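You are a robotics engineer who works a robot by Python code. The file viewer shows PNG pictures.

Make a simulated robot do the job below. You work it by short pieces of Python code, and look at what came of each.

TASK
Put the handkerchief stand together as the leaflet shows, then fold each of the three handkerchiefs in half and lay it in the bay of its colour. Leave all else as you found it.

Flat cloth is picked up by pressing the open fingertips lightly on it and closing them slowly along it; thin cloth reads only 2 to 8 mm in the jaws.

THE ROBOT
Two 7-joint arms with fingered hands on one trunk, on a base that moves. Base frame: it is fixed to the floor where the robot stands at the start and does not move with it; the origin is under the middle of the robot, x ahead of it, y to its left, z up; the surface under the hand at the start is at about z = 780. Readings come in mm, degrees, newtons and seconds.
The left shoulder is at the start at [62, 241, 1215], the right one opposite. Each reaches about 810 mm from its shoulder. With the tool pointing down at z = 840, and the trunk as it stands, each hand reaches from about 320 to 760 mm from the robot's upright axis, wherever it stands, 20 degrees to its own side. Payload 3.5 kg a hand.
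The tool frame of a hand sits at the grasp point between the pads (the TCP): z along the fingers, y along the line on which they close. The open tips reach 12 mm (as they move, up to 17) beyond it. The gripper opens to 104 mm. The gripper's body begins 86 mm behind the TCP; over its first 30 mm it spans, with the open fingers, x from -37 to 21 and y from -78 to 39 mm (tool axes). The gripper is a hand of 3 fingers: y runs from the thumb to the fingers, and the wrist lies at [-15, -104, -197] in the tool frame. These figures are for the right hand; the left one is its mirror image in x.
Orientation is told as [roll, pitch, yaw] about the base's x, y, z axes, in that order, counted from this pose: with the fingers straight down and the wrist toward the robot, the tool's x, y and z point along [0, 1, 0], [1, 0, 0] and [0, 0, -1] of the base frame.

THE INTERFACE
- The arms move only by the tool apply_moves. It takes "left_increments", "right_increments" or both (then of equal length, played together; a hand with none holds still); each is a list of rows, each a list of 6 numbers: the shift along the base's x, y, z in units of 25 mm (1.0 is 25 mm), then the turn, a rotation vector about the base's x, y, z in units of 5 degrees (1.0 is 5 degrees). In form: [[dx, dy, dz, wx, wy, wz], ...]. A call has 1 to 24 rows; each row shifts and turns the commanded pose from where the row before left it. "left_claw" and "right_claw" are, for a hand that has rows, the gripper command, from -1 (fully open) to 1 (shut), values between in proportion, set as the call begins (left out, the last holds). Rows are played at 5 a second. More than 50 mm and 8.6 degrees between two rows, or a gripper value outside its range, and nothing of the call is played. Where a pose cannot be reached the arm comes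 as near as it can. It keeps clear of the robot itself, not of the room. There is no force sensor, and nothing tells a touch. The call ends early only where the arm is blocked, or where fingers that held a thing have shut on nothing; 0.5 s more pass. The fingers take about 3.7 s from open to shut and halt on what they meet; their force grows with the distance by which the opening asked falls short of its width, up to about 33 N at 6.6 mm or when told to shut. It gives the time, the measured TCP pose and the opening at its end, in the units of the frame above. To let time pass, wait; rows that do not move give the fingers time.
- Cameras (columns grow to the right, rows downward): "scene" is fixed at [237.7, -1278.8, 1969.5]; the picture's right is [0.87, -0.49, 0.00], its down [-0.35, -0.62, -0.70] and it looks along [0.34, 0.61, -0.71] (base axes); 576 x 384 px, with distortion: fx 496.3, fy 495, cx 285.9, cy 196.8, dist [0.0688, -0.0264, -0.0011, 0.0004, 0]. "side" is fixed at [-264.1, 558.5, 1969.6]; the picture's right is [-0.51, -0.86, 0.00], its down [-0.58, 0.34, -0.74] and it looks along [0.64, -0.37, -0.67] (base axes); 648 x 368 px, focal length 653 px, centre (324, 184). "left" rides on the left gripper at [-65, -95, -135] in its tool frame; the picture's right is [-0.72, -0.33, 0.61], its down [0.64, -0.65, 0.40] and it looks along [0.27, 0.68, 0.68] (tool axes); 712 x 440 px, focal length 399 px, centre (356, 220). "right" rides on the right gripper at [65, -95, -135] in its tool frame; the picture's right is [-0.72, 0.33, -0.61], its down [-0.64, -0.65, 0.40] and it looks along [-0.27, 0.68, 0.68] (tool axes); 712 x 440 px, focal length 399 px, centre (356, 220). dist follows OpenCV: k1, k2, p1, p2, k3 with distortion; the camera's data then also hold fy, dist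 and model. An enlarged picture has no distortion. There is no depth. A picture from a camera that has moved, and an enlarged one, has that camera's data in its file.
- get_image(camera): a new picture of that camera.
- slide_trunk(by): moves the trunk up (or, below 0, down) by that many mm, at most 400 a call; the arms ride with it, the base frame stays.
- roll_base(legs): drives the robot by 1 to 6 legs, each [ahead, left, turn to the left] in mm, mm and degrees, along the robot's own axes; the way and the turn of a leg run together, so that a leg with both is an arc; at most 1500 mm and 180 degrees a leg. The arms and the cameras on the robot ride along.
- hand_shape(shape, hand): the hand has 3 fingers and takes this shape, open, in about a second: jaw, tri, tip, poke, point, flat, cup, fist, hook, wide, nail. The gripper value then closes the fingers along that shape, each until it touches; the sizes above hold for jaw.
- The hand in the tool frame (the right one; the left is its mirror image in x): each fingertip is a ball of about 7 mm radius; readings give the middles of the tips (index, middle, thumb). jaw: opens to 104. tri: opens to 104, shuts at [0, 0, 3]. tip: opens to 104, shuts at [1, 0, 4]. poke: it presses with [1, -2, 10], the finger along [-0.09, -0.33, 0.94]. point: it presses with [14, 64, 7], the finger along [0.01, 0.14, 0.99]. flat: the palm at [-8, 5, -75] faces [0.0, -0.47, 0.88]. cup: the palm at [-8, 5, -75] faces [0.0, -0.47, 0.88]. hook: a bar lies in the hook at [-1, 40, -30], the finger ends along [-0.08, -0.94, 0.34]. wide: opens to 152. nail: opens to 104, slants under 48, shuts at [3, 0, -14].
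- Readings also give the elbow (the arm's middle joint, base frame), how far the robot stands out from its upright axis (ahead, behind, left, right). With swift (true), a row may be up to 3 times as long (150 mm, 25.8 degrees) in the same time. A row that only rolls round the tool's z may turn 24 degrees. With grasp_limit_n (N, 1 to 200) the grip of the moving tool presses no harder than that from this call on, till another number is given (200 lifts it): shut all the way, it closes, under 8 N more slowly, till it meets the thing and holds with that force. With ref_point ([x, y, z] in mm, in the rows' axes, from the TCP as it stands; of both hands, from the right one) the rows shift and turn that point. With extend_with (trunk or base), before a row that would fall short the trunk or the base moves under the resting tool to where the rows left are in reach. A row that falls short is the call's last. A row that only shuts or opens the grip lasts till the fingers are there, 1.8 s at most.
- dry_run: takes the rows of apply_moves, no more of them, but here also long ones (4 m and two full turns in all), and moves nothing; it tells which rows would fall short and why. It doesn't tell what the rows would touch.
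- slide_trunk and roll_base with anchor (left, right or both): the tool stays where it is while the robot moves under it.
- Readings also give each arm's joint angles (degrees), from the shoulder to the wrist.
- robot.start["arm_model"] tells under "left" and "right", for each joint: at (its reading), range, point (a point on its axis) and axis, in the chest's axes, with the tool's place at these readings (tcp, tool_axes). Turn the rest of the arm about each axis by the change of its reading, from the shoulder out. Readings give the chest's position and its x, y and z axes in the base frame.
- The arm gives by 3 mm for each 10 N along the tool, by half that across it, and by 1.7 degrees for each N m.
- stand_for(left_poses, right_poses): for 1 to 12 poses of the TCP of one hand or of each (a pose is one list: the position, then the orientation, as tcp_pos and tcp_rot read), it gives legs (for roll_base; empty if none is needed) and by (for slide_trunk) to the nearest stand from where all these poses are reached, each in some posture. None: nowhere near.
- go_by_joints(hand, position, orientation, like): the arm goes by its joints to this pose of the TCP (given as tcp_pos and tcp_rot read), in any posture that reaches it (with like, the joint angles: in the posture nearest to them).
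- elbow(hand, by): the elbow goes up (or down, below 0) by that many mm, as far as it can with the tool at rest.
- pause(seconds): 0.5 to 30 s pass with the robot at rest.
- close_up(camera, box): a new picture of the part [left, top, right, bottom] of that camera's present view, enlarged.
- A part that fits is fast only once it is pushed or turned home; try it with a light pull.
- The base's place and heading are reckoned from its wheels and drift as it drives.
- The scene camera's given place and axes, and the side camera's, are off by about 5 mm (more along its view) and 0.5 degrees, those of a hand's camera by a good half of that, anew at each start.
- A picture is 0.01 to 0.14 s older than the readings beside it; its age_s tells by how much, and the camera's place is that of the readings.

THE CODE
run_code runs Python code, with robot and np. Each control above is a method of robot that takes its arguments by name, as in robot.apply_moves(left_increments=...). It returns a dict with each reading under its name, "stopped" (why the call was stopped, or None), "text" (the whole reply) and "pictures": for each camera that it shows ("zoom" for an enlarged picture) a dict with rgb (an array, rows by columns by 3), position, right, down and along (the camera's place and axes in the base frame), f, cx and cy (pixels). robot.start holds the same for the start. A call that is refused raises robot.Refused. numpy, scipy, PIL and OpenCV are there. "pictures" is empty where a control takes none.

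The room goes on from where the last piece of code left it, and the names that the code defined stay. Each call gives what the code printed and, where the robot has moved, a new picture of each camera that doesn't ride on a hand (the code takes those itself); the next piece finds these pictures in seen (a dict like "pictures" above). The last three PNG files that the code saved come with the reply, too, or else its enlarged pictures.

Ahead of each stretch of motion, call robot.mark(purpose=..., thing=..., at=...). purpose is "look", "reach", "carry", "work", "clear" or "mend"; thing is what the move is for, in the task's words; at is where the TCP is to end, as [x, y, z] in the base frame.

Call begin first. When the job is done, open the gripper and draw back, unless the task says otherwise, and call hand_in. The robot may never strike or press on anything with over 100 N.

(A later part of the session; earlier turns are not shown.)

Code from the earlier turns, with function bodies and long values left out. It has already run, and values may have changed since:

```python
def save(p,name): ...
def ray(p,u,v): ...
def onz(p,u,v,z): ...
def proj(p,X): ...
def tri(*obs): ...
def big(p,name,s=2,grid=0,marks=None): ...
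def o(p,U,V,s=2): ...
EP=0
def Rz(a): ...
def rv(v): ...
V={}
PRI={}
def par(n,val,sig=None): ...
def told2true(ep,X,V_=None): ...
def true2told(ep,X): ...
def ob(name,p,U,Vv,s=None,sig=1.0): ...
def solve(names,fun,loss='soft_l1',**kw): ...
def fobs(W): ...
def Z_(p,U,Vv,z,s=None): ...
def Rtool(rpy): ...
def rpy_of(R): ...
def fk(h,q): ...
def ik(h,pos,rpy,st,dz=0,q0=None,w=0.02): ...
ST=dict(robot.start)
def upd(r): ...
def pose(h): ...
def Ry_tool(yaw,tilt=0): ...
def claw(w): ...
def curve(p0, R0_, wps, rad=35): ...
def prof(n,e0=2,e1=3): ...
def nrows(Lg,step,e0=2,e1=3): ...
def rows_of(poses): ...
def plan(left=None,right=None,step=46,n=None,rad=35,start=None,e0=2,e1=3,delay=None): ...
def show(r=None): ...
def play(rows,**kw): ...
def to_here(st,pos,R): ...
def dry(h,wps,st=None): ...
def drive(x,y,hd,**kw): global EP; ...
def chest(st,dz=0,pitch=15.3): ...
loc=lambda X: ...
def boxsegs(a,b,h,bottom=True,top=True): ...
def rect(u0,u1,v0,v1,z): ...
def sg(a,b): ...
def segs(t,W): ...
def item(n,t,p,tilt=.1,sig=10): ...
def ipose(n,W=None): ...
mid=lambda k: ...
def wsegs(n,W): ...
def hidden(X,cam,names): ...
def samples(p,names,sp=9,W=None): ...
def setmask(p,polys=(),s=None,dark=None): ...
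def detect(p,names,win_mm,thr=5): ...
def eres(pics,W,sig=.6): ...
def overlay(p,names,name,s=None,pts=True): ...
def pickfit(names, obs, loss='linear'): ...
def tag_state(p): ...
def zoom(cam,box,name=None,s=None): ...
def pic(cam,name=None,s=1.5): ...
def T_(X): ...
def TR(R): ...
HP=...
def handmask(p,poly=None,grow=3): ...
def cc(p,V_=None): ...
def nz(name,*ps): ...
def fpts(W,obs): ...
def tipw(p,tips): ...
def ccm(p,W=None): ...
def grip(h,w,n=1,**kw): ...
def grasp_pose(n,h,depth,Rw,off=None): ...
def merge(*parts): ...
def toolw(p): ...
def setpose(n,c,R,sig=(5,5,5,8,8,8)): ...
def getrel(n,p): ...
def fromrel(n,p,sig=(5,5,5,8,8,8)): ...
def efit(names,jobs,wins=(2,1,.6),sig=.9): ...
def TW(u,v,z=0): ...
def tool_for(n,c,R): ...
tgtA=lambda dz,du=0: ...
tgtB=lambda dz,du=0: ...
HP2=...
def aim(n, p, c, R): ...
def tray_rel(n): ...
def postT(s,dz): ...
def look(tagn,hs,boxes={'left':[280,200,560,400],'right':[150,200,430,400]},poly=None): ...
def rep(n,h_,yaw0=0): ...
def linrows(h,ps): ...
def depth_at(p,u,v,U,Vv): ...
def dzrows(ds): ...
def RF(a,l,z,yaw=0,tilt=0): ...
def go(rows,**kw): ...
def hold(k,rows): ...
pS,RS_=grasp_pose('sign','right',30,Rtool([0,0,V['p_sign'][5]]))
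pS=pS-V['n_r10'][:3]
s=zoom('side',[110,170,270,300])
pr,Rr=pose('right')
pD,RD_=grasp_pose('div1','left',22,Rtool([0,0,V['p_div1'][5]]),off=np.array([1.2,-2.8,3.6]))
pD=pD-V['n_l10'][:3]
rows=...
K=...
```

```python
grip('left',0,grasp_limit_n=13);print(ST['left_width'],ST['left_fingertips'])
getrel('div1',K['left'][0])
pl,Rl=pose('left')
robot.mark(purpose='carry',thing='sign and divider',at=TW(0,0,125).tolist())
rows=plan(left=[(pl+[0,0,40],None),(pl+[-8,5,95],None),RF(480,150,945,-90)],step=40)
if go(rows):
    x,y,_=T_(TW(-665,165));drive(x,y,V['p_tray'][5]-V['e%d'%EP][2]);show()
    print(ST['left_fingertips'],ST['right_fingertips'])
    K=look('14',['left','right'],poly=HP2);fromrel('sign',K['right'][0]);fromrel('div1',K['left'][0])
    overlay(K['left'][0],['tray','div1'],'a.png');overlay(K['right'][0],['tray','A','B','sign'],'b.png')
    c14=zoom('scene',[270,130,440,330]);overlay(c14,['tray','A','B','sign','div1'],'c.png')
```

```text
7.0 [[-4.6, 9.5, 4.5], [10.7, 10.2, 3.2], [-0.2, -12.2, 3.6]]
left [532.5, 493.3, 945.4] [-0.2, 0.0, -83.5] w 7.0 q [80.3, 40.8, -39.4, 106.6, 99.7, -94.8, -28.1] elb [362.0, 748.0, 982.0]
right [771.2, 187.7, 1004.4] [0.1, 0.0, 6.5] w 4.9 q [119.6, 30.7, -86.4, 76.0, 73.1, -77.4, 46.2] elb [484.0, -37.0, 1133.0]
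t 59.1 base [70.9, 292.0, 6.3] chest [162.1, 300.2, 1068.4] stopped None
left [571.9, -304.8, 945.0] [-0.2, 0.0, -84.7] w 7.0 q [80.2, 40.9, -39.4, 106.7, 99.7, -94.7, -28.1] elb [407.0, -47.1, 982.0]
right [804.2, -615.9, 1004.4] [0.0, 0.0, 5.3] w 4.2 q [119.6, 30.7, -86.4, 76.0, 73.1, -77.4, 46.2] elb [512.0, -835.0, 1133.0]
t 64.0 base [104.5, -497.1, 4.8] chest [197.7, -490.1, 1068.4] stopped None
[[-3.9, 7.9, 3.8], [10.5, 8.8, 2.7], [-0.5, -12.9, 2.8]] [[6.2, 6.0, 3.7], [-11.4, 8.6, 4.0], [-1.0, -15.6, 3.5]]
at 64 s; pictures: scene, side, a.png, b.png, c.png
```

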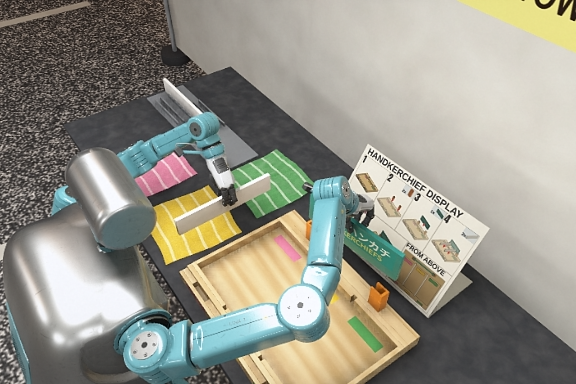

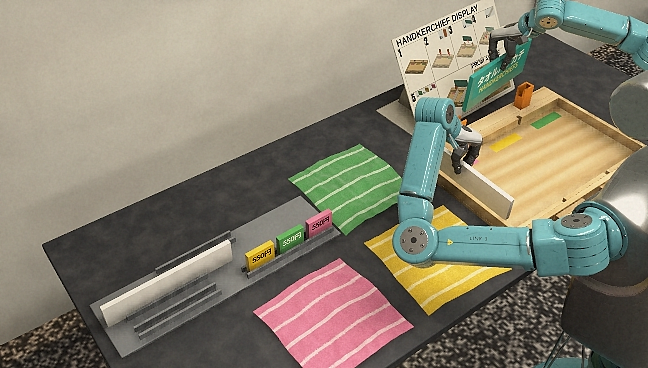

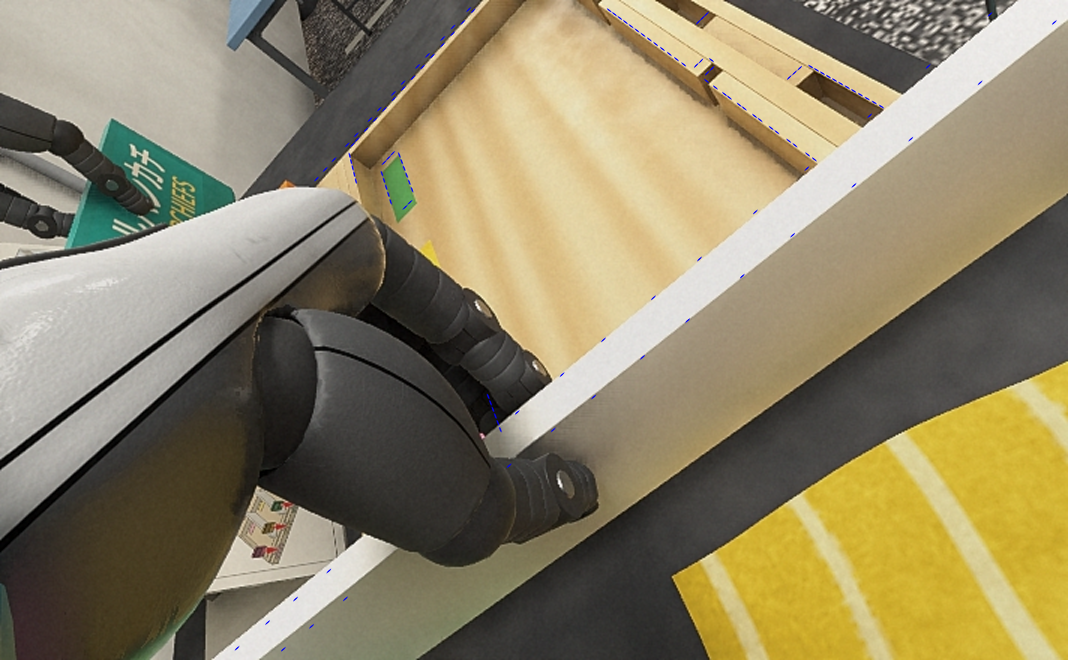

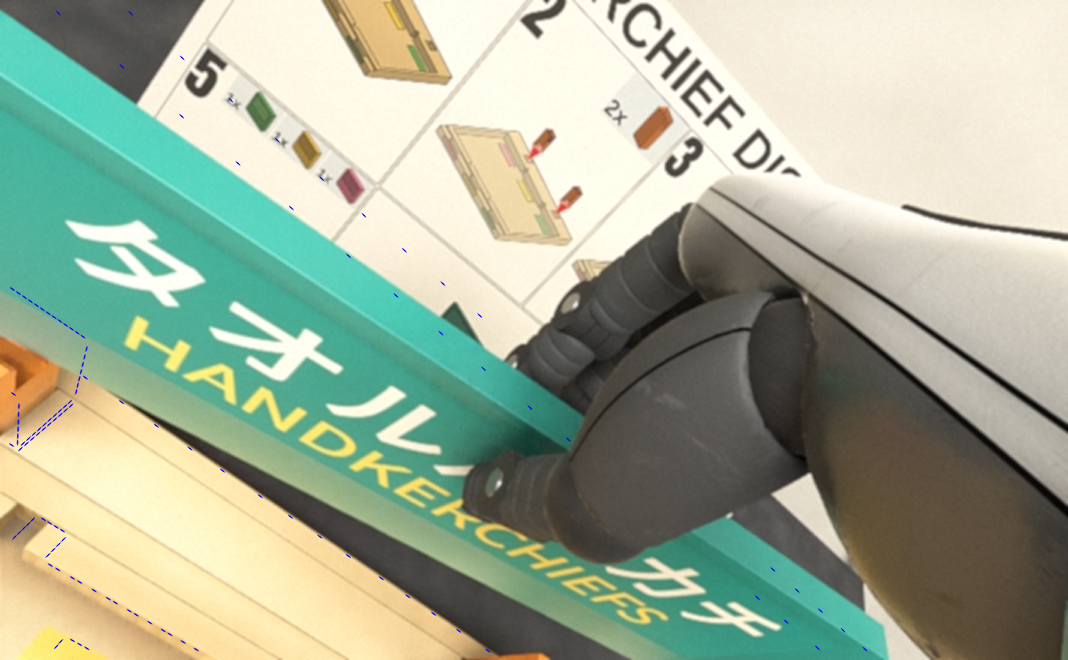

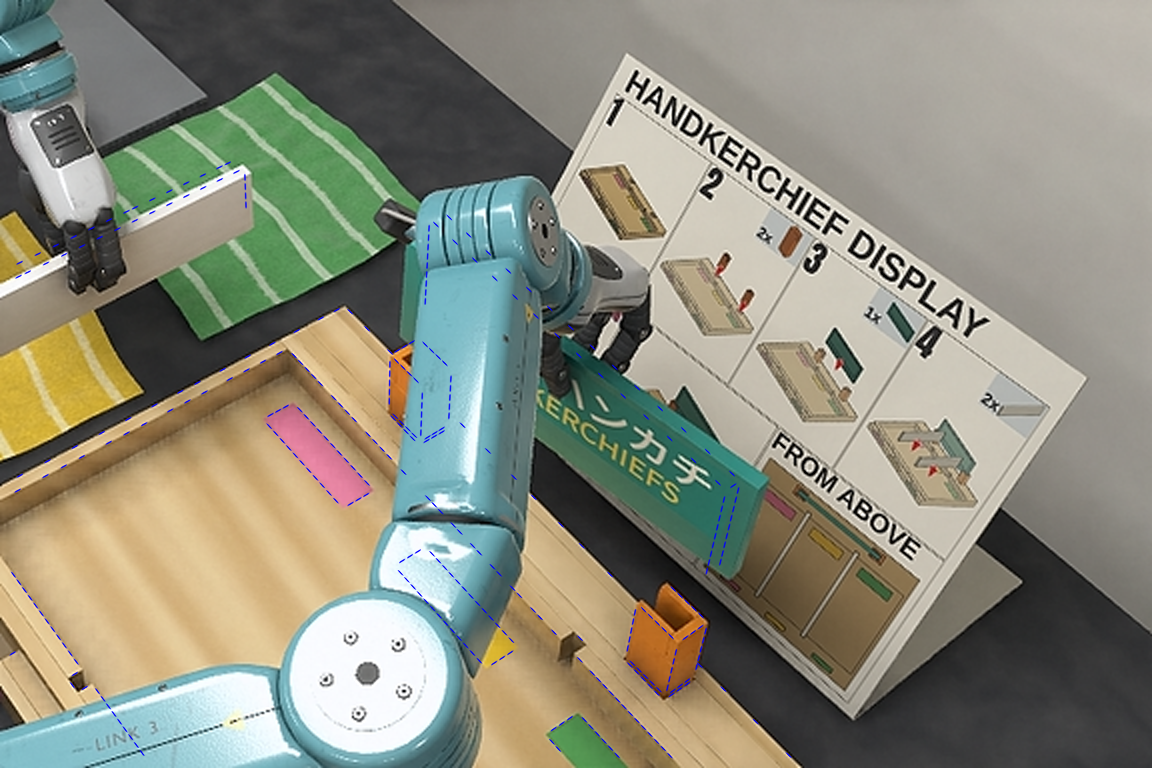

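```python
_segs=segs
def segs(t,W):
    if t in('tag','sign','div'): return boxsegs(*W['d_'+t],bottom=True)
    return _segs(t,W)
par('d_sign',[12.1,299.3,104],[.1,.5,4]);par('d_div',[12,311.4,60],[.1,.5,4]);par('d_tag',[13.9,69.8,57],[.1,.2,4])
l,r_=K['left'][0],K['right'][0];dt=V['d_tray']
pickfit(['e4'],[(l,'tray',(dt[5],-dt[6],0),350,158),(l,'tray',(dt[19],-120.8,dt[17]),397,221),(l,'tray',(dt[7],-dt[8]+dt[9]/2,0),708,84),(r_,'tray',(dt[5],dt[8]-dt[9]/2,0),24,552),(r_,'tray',(dt[19],54.9,dt[17]),50,627)])
print(V['e4'])
fromrel('sign',r_,(8,8,8,10,10,15));fromrel('div1',l,(8,8,8,10,10,15))
s14=zoom('side',[425,25,565,125]);overlay(s14,['tray','A','B','sign'],'a.png')
s14b=zoom('side',[425,135,545,230]);overlay(s14b,['div1'],'b.png')
c14b=zoom('scene',[165,160,285,240]);overlay(c14b,['div1'],'c.png')
```

```text
pick res [ 20.2 -23.1  13.5  -8.6 -41.4 -51.    3.2 -17.2  -9.4 -11.4]
[   6.13 -137.94   10.86]
at 64 s; pictures: a.png, b.png, c.png
```

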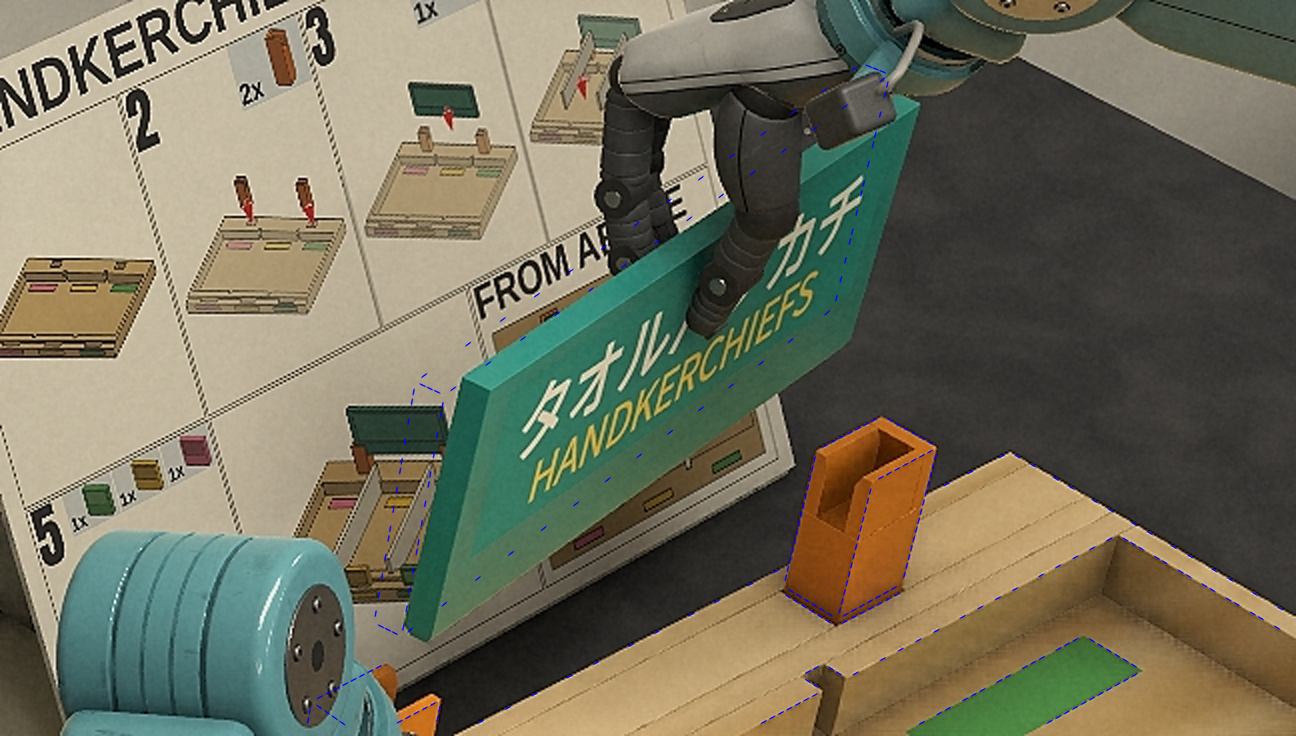

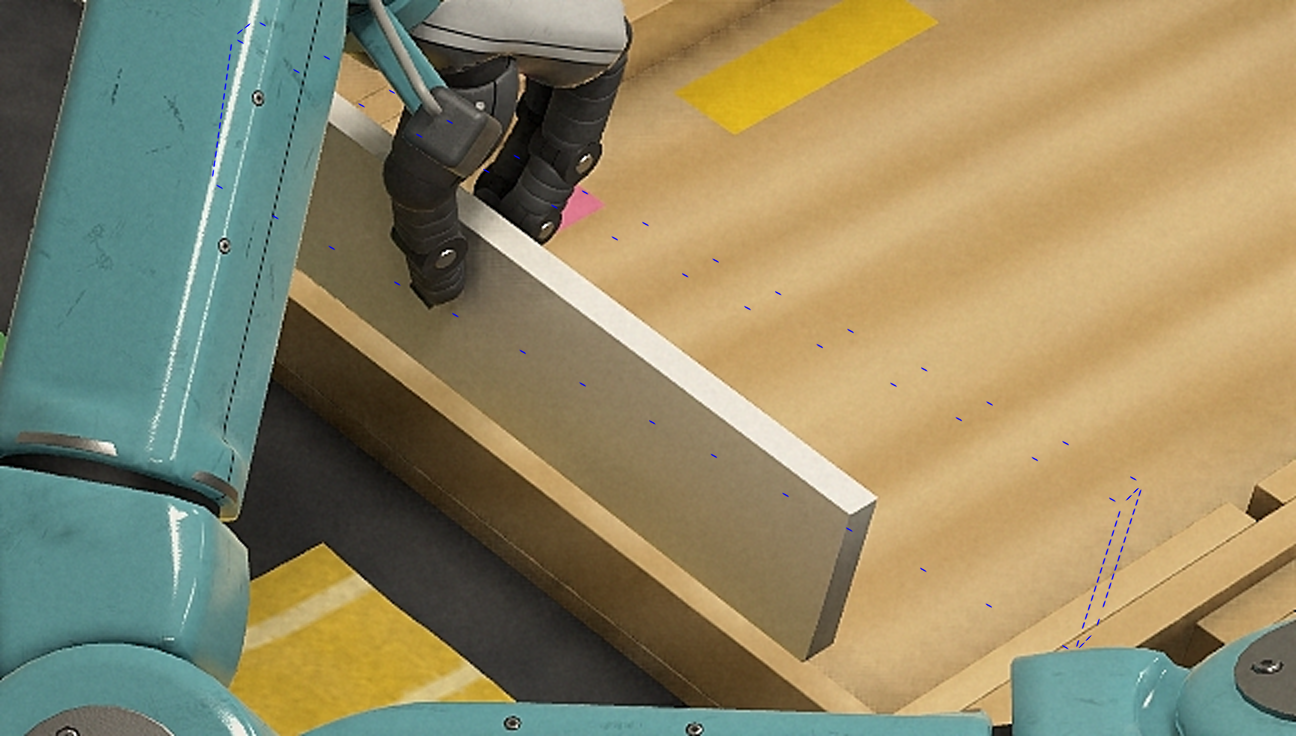

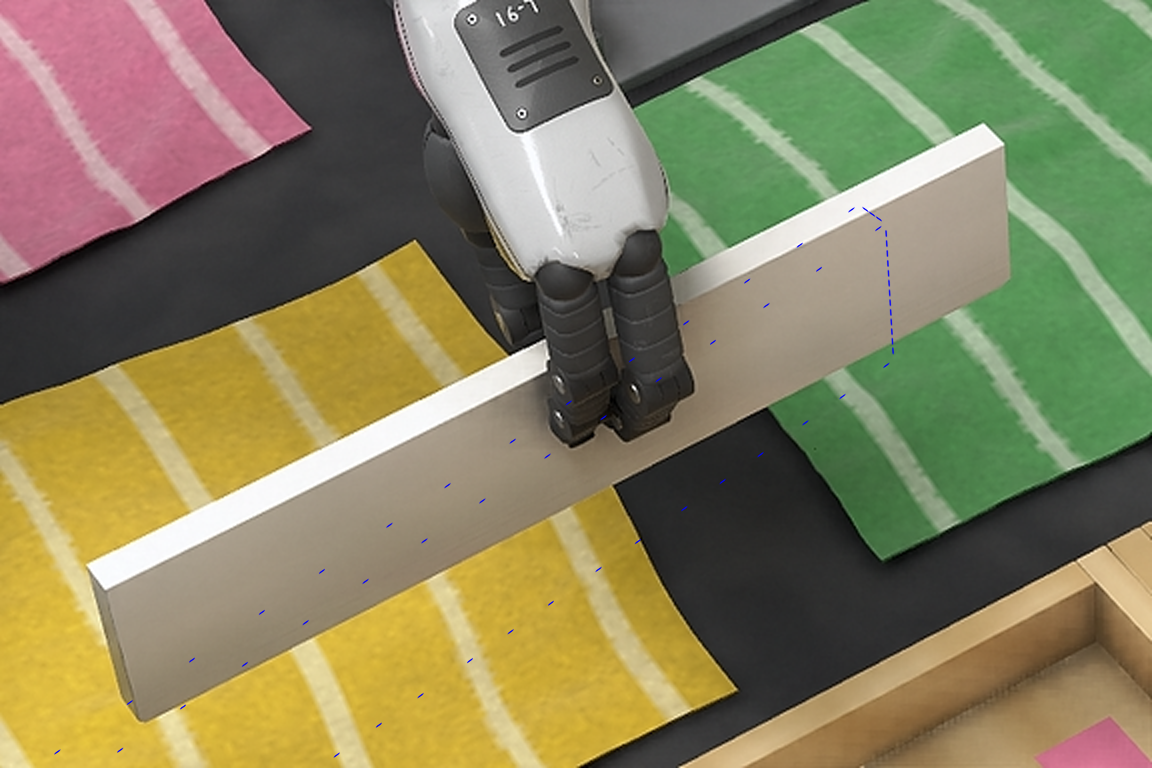

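```python
V['e4']=PRI['e4'][0].copy()
pickfit(['e4'],[(l,'tray',(dt[5],-dt[6],0),350,158),(l,'tray',(dt[19],-120.8,dt[17]),397,221),(r_,'tray',(dt[5],dt[8]-dt[9]/2,0),24,552),(r_,'tray',(dt[19],54.9,dt[17]),50,627)])
print(V['e4'])
fromrel('sign',r_,(8,8,8,10,10,15));fromrel('div1',l,(8,8,8,10,10,15))
pickfit(['p_sign','p_div1'],[(s14,'sign',(6,149.6,0),464,377),(s14,'sign',(-6,149.6,0),493,390),(s14,'sign',(-6,-149.6,0),920,103),(s14,'sign',(-6,149.6,-104),430,638),(c14,'sign',(6,-149.6,0),768,477),(c14,'sign',(-6,-149.6,0),753,484),
 (s14b,'div1',(6,-155.7,0),877,497),(s14b,'div1',(-6,-155.7,0),849,515),(c14b,'div1',(-6,-155.7,0),87,565),(c14b,'div1',(6,-155.7,0),105,590),(c14b,'div1',(6,155.7,0),1005,146),(c14b,'div1',(6,155.7,-60),1010,276)])
setmask(s14,[[(590,270),(600,60),(700,0),(1000,0),(950,100),(890,130),(810,160),(800,240),(730,345),(680,335),(720,220),(660,275)],[(50,736),(60,560),(340,530),(400,736)]])
setmask(s14b,[[(0,0),(640,0),(600,190),(545,250),(470,200),(470,300),(420,315),(380,170),(335,110),(240,736),(0,736)]])
setmask(c14b,[[(390,0),(600,0),(700,400),(640,450),(545,450),(480,330)]])
setmask(c14,[[(370,200),(530,170),(660,270),(640,370),(550,400),(525,560),(480,768),(0,768),(0,700),(280,650),(370,570),(420,260)],[(0,0),(90,0),(130,280),(70,300),(20,200)]])
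l['mask'][:]=False;handmask(l,HP2)
def hidden(X,cam,names,_h=hidden): return _h(X,cam,names)
efit(['e4','n_l14','n_r14','p_sign','p_div1','d_sign','d_div'],[(l,['tray','div1']),(r_,['tray','A','sign']),(s14,['tray','B','sign']),(s14b,['div1']),(c14b,['div1']),(c14,['sign'])],(2,1.2,.8))
rep('sign',110);rep('div1',65.5,-90)
overlay(l,['tray','div1'],'a.png');overlay(r_,['tray','A','sign'],'b.png');overlay(s14,['tray','B','sign'],'c.png')
print(getrel('sign',r_),getrel('div1',l))
```

```text
pick res [-1.8 -2.4 -0.9  0.7  0.3 -0.5 -0.6  0.5]
[  7.35 -10.83   0.07]
pick res [-0.2 -0.1 -0.1  0.5 -0.   0.2  0.4 -0.6 -1.  -1.1  1.   1.1  0.2  0.6  0.1 -0.2 -0.1 -0.5  0.4  0.1  0.2 -0.5 -0.2  0.4]
n [109, 54, 201, 60, 65, 43] med [0.16, 0.28, 0.09, 0.2, 0.09, 0.18]
e4 [  6.49 -17.24   0.58] [0.41 0.98 0.08]
n_l14 [-0.07  0.05  0.95 -0.08 -0.01 -0.04] [0.39 0.4  0.5  0.04 0.07 0.07]
n_r14 [ 0.08 -0.05  0.02 -0.06  0.07  0.04] [0.39 0.4  0.4  0.09 0.08 0.09]
p_sign [ 807.19 -630.03 1028.66    2.88   -1.52   16.52] [0.32 0.26 0.42 0.13 0.22 0.06]
p_div1 [ 576.6  -315.87  963.34    0.99    0.66  -84.01] [0.14 0.12 0.12 0.06 0.15 0.05]
d_sign [ 12.08 298.99 105.42] [0.09 0.43 0.7 ]
d_div [ 12.   311.55  61.36] [0.08 0.25 0.19]
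sign top [ 10.37 -11.38 207.54] bottom [12.2  -5.4  97.71] rot [ 3.02 -1.24 10.75]
div1 top [-187.52  324.35  142.23] bottom [-186.39  325.12   76.74] rot [ 0.67 -0.99  0.22]
(array([ -3.44,  -5.15, -24.19]), array([[ 0.18,  0.98, -0.06],
       [ 0.98, -0.18, -0.02],
       [-0.03, -0.05, -1.  ]])) (array([  0.32,  -1.37, -17.43]), array([[ 0.  ,  1.  , -0.02],
       [ 1.  , -0.  ,  0.01],
       [ 0.01, -0.02, -1.  ]]))
at 64 s; pictures: a.png, b.png, c.png
```

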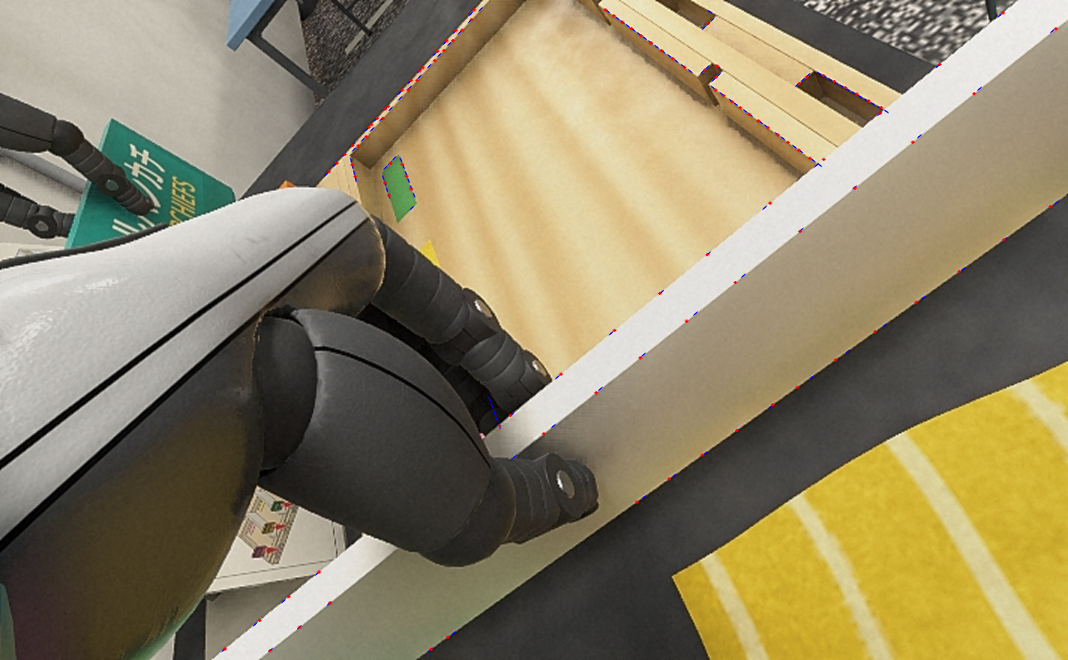

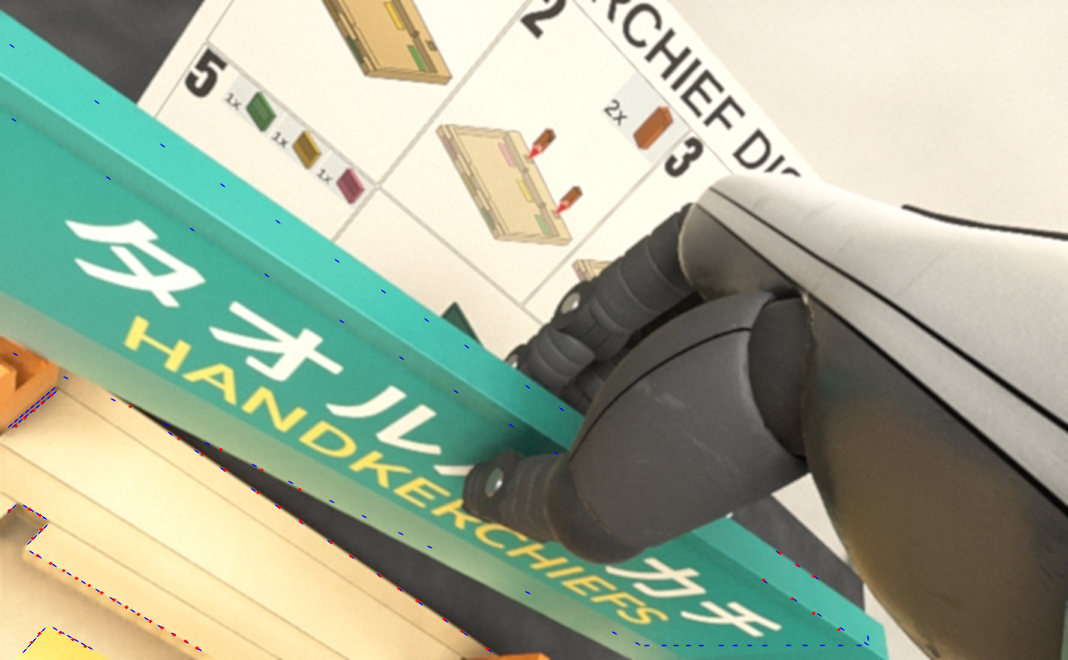

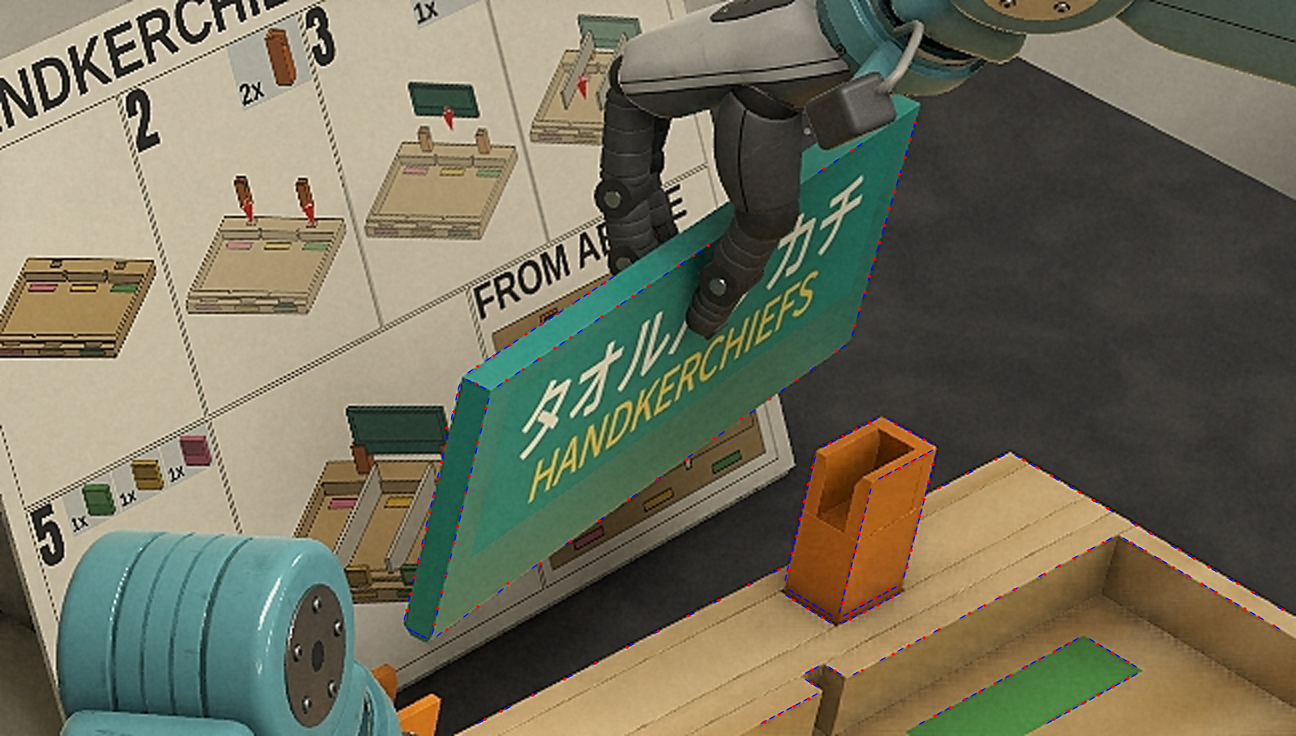

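```python
K=look('15',['right'],poly=HP2);r2_=K['right'][0]
overlay(r2_,['tray','A','sign'],'a.png')
s15=zoom('side',[425,25,565,125]);overlay(s15,['sign'],'b.png')
print(robot.get_image(camera='right')['text'])
```

```text
taken
at 64 s; pictures: a.png, b.png
```

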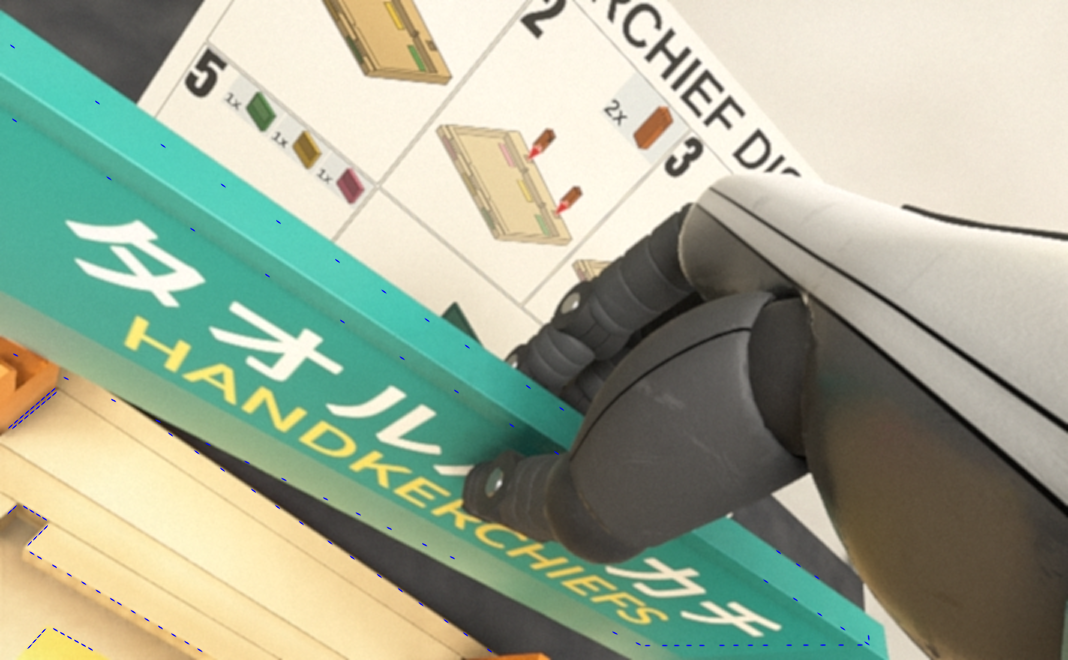

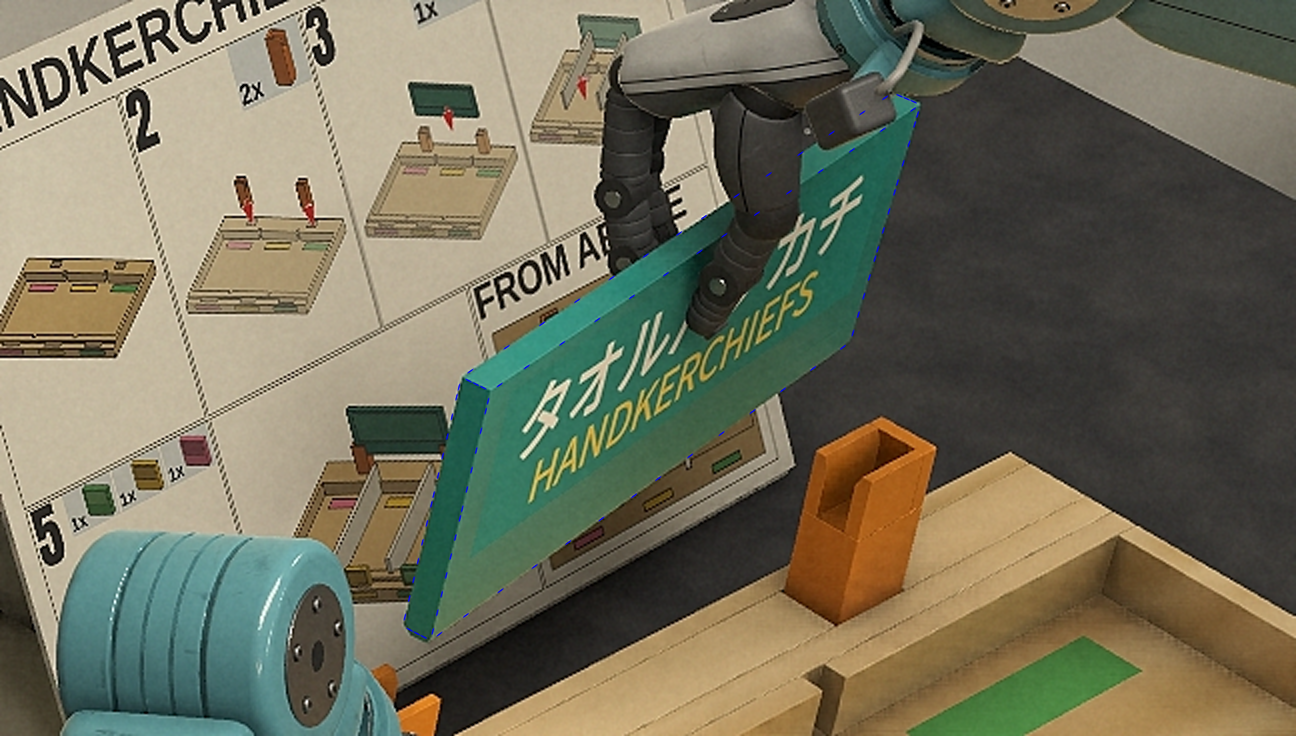

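```python
def pickfit(names,obs,loss='linear'):
    def f(W):
        r=[]
        for p,n,x,U,Vv in obs:
            s=1.5 if p['cam'] in('left','right') else 2
            c,R=ipose(n,W);x=np.array(x,float);uv=proj(cc(p,W),c+x@R.T);e=np.array([U/s,Vv/s])
            if x.ndim==1:r.append(uv[0]-e)
            else:
                d=uv[1]-uv[0];d/=np.linalg.norm(d);r.append([d[0]*(e-uv[0])[1]-d[1]*(e-uv[0])[0]])
        return np.concatenate(r)
    sd=solve(names,f,loss);print('pick res',f(V).round(1));return sd
ln=lambda x,z,L=60:((x,-L,z),(x,L,z))
pickfit(['p_sign'],[(s14,'sign',(6,149.6,0),464,377),(s14,'sign',(-6,149.6,0),493,390),(s14,'sign',(-6,-149.6,0),920,103),(s14,'sign',(-6,149.6,-105),430,638),(s14,'sign',(-6,-149.6,-105),853,338),(c14,'sign',(6,-149.6,0),768,477),(c14,'sign',(-6,-149.6,0),753,484),
 (r_,'sign',(6,-149.6,0),884,622),(r_,'sign',ln(6,0),0,12),(r_,'sign',ln(6,0),440,322),(r_,'sign',ln(-6,0),0,72),(r_,'sign',ln(-6,-105),130,409)])
efit(['e4','n_l14','n_r14','p_sign','p_div1','d_sign'],[(l,['tray','div1']),(r_,['tray','A','sign']),(s14,['tray','B','sign']),(s14b,['div1']),(c14b,['div1']),(c14,['sign'])],(1.5,1,.8))
rep('sign',110);overlay(r_,['tray','A','sign'],'a.png');overlay(c14,['sign'],'b.png');print(getrel('sign',r_),getrel('div1',l))
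```

```text
pick res [-3.9 -4.8 -4.  -4.5  4.4 -2.4 -0.  -2.8  4.7 -0.3 -1.4 -0.9  0.5  1.  -4.7 -3.2 -0.3 -3.6  7.4 -1.3]
n [111, 79, 164, 60, 65, 42] med [0.14, 0.34, 0.11, 0.21, 0.09, 0.34]
e4 [  6.2  -17.26   0.58] [0.41 0.98 0.08]
n_l14 [ 0.09  0.08  0.95 -0.09 -0.04 -0.03] [0.39 0.4  0.46 0.04 0.07 0.07]
n_r14 [-0.09 -0.08 -0.05 -0.04 -0.07  0.09] [0.39 0.4  0.37 0.09 0.07 0.1 ]
p_sign [ 806.6  -631.67 1032.13    3.06   -0.17   15.49] [0.77 0.4  1.02 0.36 0.35 0.26]
p_div1 [ 576.59 -315.87  963.35    1.      0.65  -84.02] [0.1  0.11 0.11 0.06 0.14 0.05]
d_sign [ 11.7  299.55 105.89] [0.19 0.48 1.03]
sign top [  9.61 -12.95 211.01] bottom [  8.95  -7.09 101.17] rot [3.07 0.09 9.73]
(array([ -4.95,  -5.44, -27.79]), array([[ 0.17,  0.98, -0.05],
       [ 0.99, -0.17,  0.01],
       [-0.  , -0.05, -1.  ]])) (array([  0.43,  -1.37, -17.43]), array([[ 0.  ,  1.  , -0.02],
       [ 1.  , -0.  ,  0.01],
       [ 0.01, -0.02, -1.  ]]))
at 64 s; pictures: a.png, b.png
```

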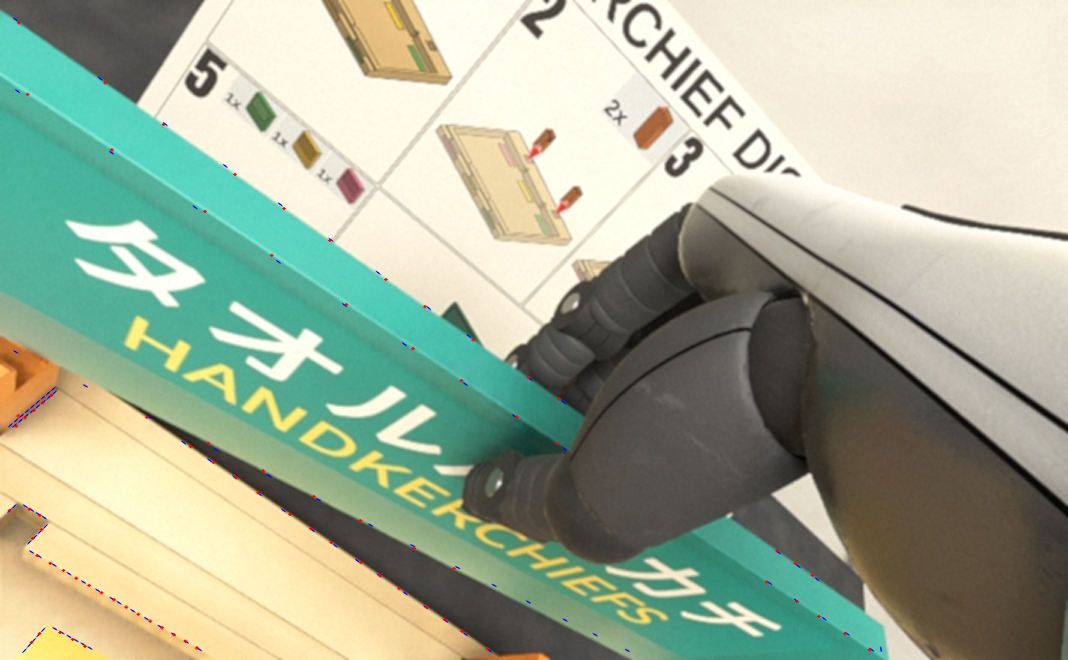

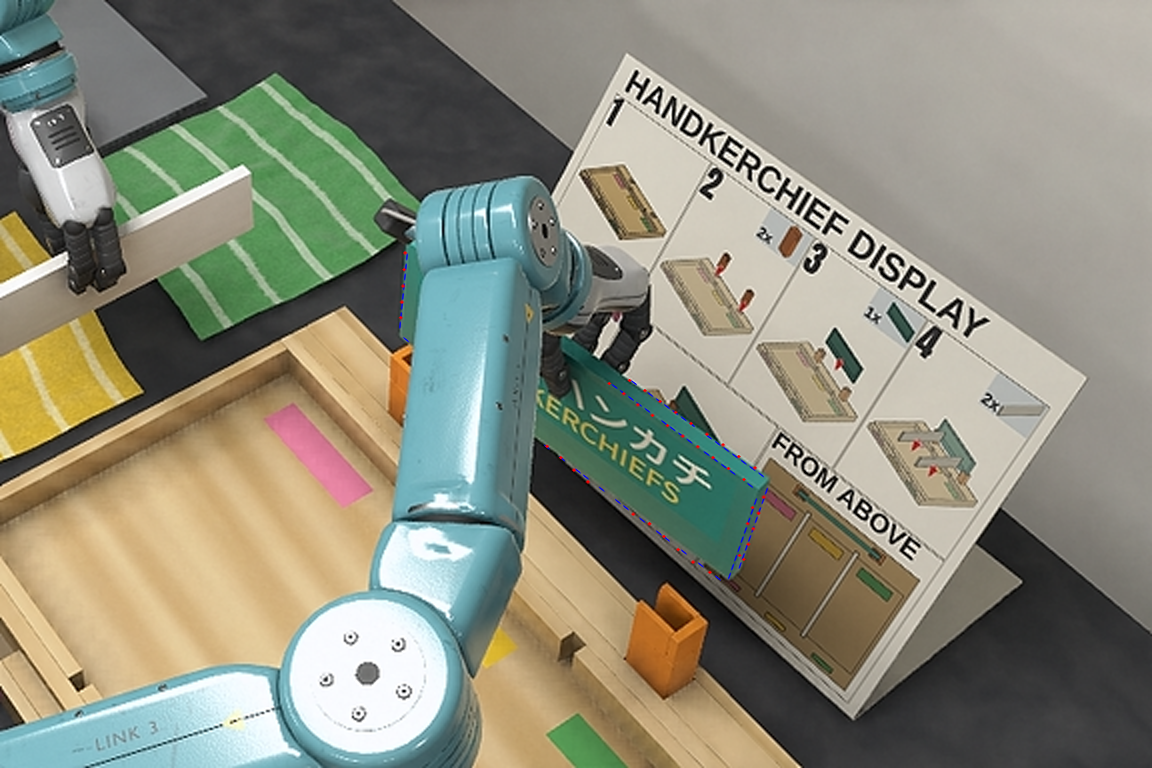

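```python
V['p_sign']=(V['p_sign']+np.array([807.19,-630.03,1028.66,2.88,-1.52,16.52]))/2
V['d_sign']=np.array([12,299.4,105.6]);getrel('sign',r_)
ca,cb=ipose('A')[0],ipose('B')[0];mid_=(ca+cb)/2;dd=ca-cb;syaw=np.degrees(np.arctan2(-dd[0],dd[1]));print(mid_,syaw)
signT=lambda dz:(mid_+[0,0,110.5+dz],Rz(syaw))
t=aim('sign',r_,*signT(12))
go(plan(right=[(t[0]+[0,0,8],t[1]),t],step=14,rad=10))
print(ST['right_fingertips'])
K=look('16',['right'],poly=HP2);r_=K['right'][0];fromrel('sign',r_)
s16=zoom('side',[435,40,555,150]);c16=zoom('scene',[290,175,410,320])
overlay(r_,['tray','A','sign'],'a.png');overlay(s16,['tray','A','B','sign'],'b.png');overlay(c16,['tray','A','B','sign'],'c.png')
```

```text
[ 795.61 -620.01  889.84] 5.997003275416118
left [571.9, -304.9, 945.0] [-0.2, 0.0, -84.7] w 5.6 q [80.2, 40.9, -39.4, 106.7, 99.7, -94.7, -28.1] elb [407.0, -47.1, 982.0]
right [793.3, -607.4, 986.6] [-2.9, 0.5, -4.6] w 3.5 q [119.6, 27.5, -89.3, 78.6, 68.1, -83.7, 59.6] elb [518.0, -818.0, 1133.0]
t 66.2 base [104.5, -497.1, 4.8] chest [197.7, -490.2, 1068.4] stopped None
[[7.6, 6.9, 4.4], [-11.9, 8.6, 3.7], [-0.2, -13.8, 3.5]]
at 66 s; pictures: scene, side, a.png, b.png, c.png
```

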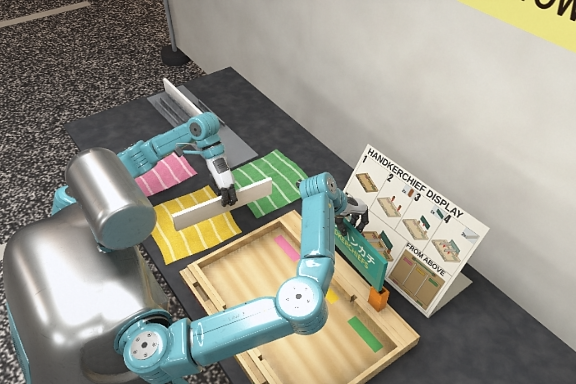

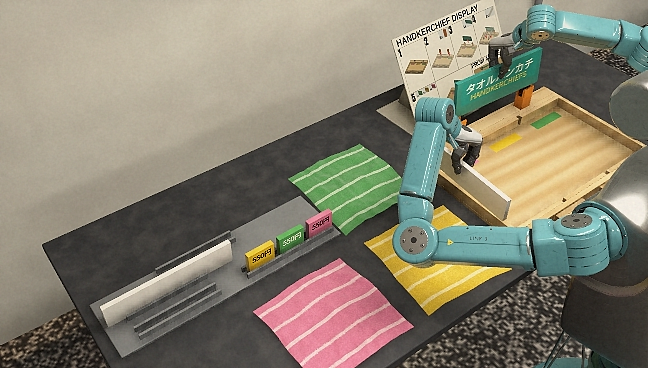

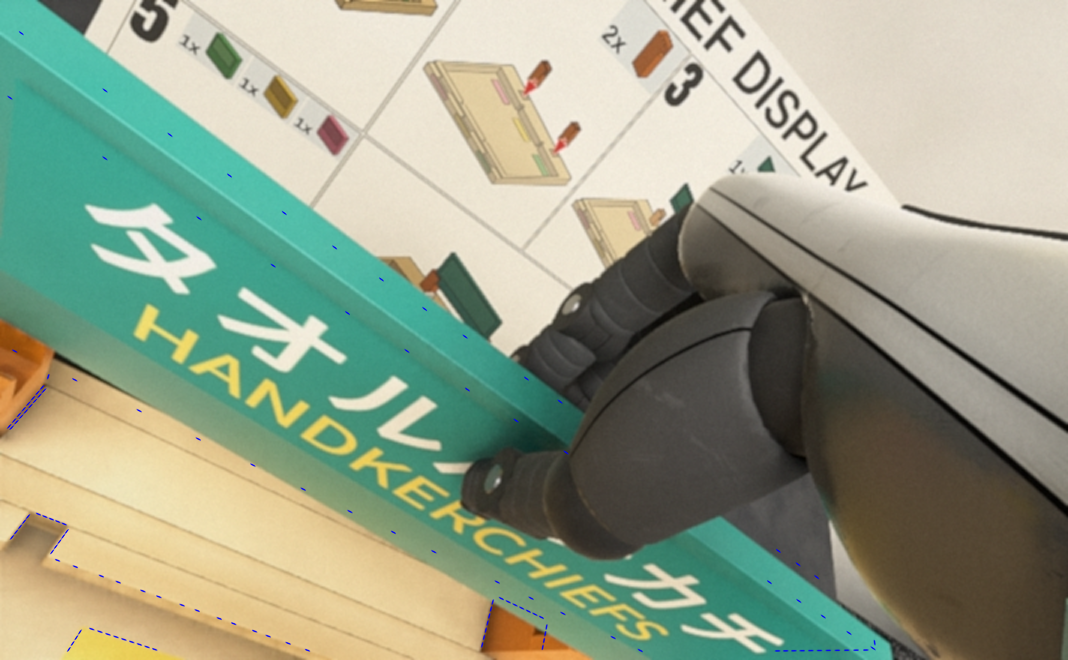

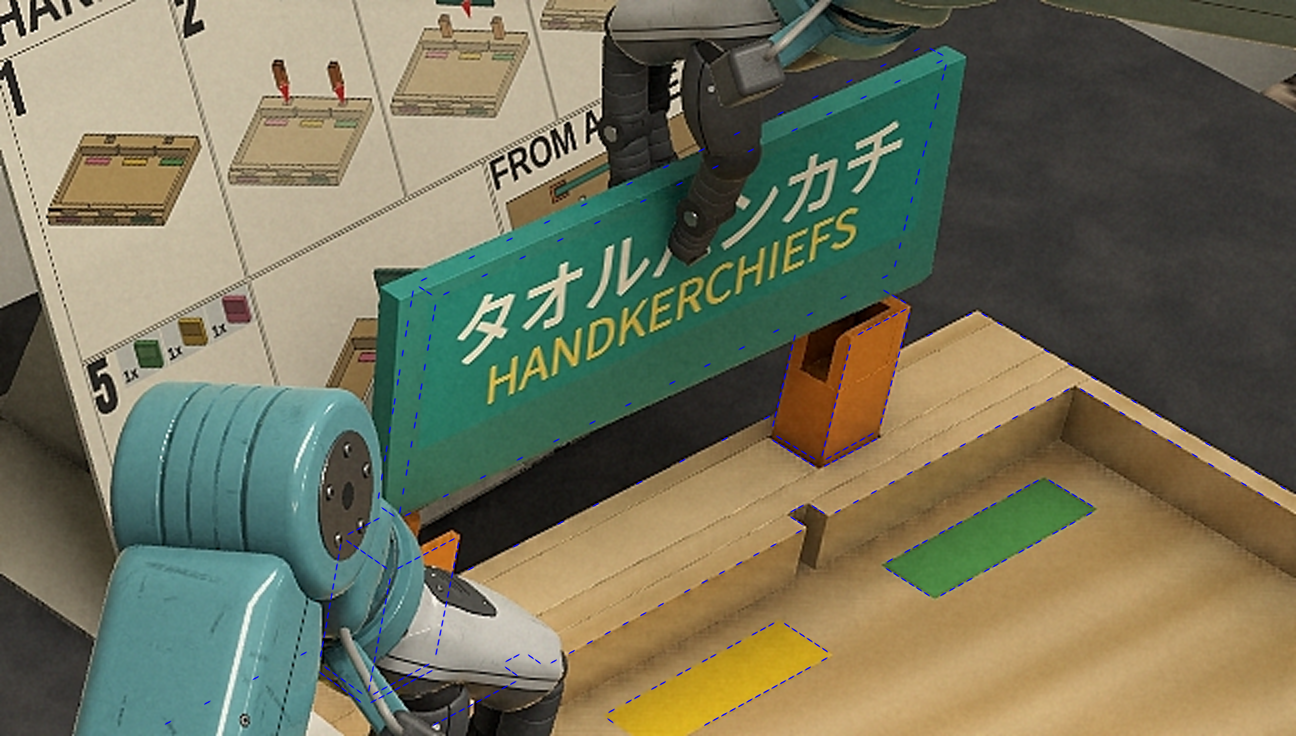

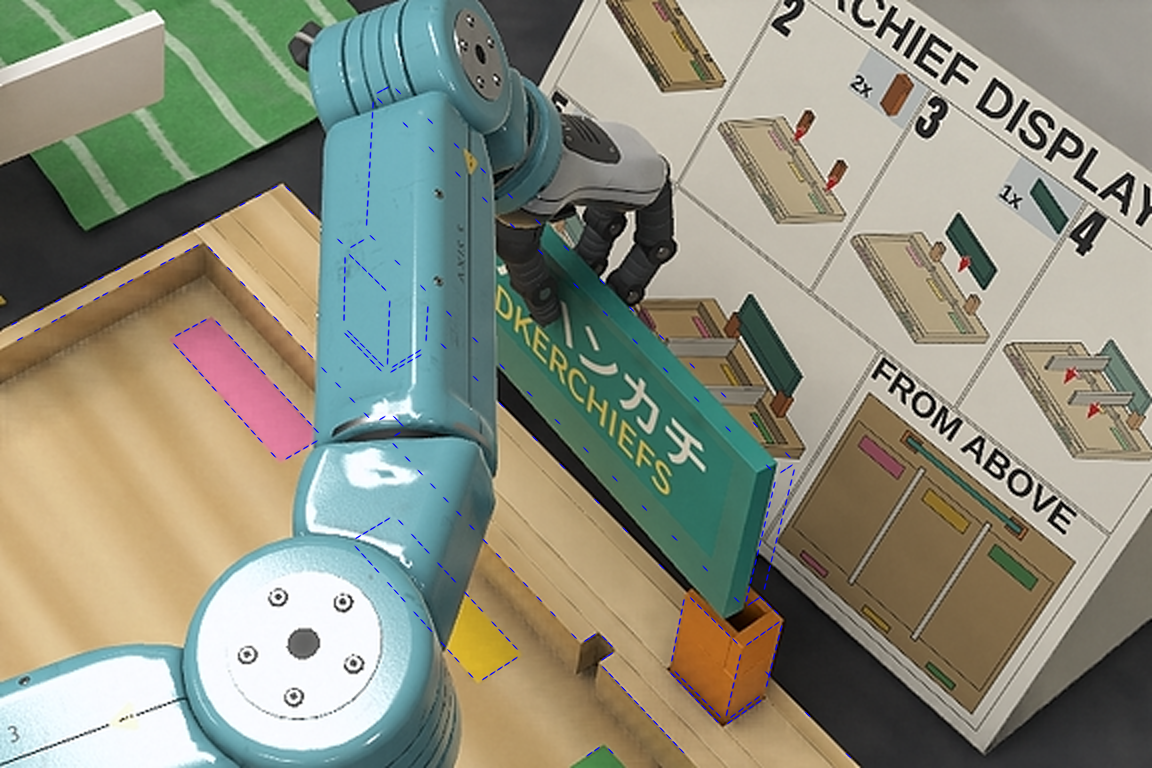

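```python
def teal(p):
    a=np.asarray(p['rgb'],float);return (a[...,1]>a[...,0]+35)&(a[...,2]>a[...,0]+20)
def edge_y(p,cols):
    m=teal(p);return [int(np.argmax(m[:,c])) for c in cols]
def white_y(p,cols):
    a=np.asarray(p['rgb'],float);m=(a.min(2)>195)&(a.max(2)-a.min(2)<22);return [int(np.argmax(m[:,c])) for c in cols]
print(edge_y(r_,[20,60]),r_['age_s'])
for i in range(5):
    upd(robot.pause(seconds=.5));p=pic('right');q=pic('left')
    print(ST['time_s'],edge_y(p,[20,60]),p['age_s'],ST['right_width'],ST['right_fingertips'],white_y(q,[620,660]),ST['left_width'],ST['left_fingertips'])
```

```text
[0, 28] 0.033
66.7 [0, 28] 0.041 3.5 [[7.6, 6.9, 4.4], [-11.9, 8.6, 3.7], [-0.2, -13.8, 3.5]] [2, 21] 5.6 [[-6.4, 7.4, 4.0], [9.4, 10.0, 4.0], [0.5, -14.2, 2.2]]
67.2 [5, 36] 0.049 3.5 [[7.3, 6.6, 4.4], [-11.9, 8.6, 3.7], [-0.2, -13.8, 3.5]] [2, 21] 5.6 [[-4.9, 7.3, 4.0], [9.4, 10.0, 4.0], [0.5, -14.2, 2.2]]
67.7 [5, 35] 0.024 3.5 [[7.3, 6.6, 4.4], [-11.9, 8.6, 3.7], [-0.2, -13.8, 3.5]] [2, 21] 5.6 [[-4.9, 7.3, 4.0], [9.4, 10.0, 4.0], [0.5, -14.2, 2.2]]
68.2 [5, 36] 0.032 3.5 [[7.3, 6.6, 4.4], [-11.9, 8.6, 3.7], [-0.2, -13.8, 3.5]] [2, 21] 5.9 [[-4.9, 7.3, 4.0], [10.3, 9.3, 3.3], [-0.5, -14.2, 2.8]]
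68.8 [5, 35] 0.04 3.5 [[7.3, 6.6, 4.4], [-11.9, 8.6, 3.7], [-0.2, -13.8, 3.5]] [2, 21] 5.9 [[-4.9, 7.3, 4.0], [10.3, 9.3, 3.3], [-0.5, -14.2, 2.8]]
at 69 s; pictures: scene, side
```

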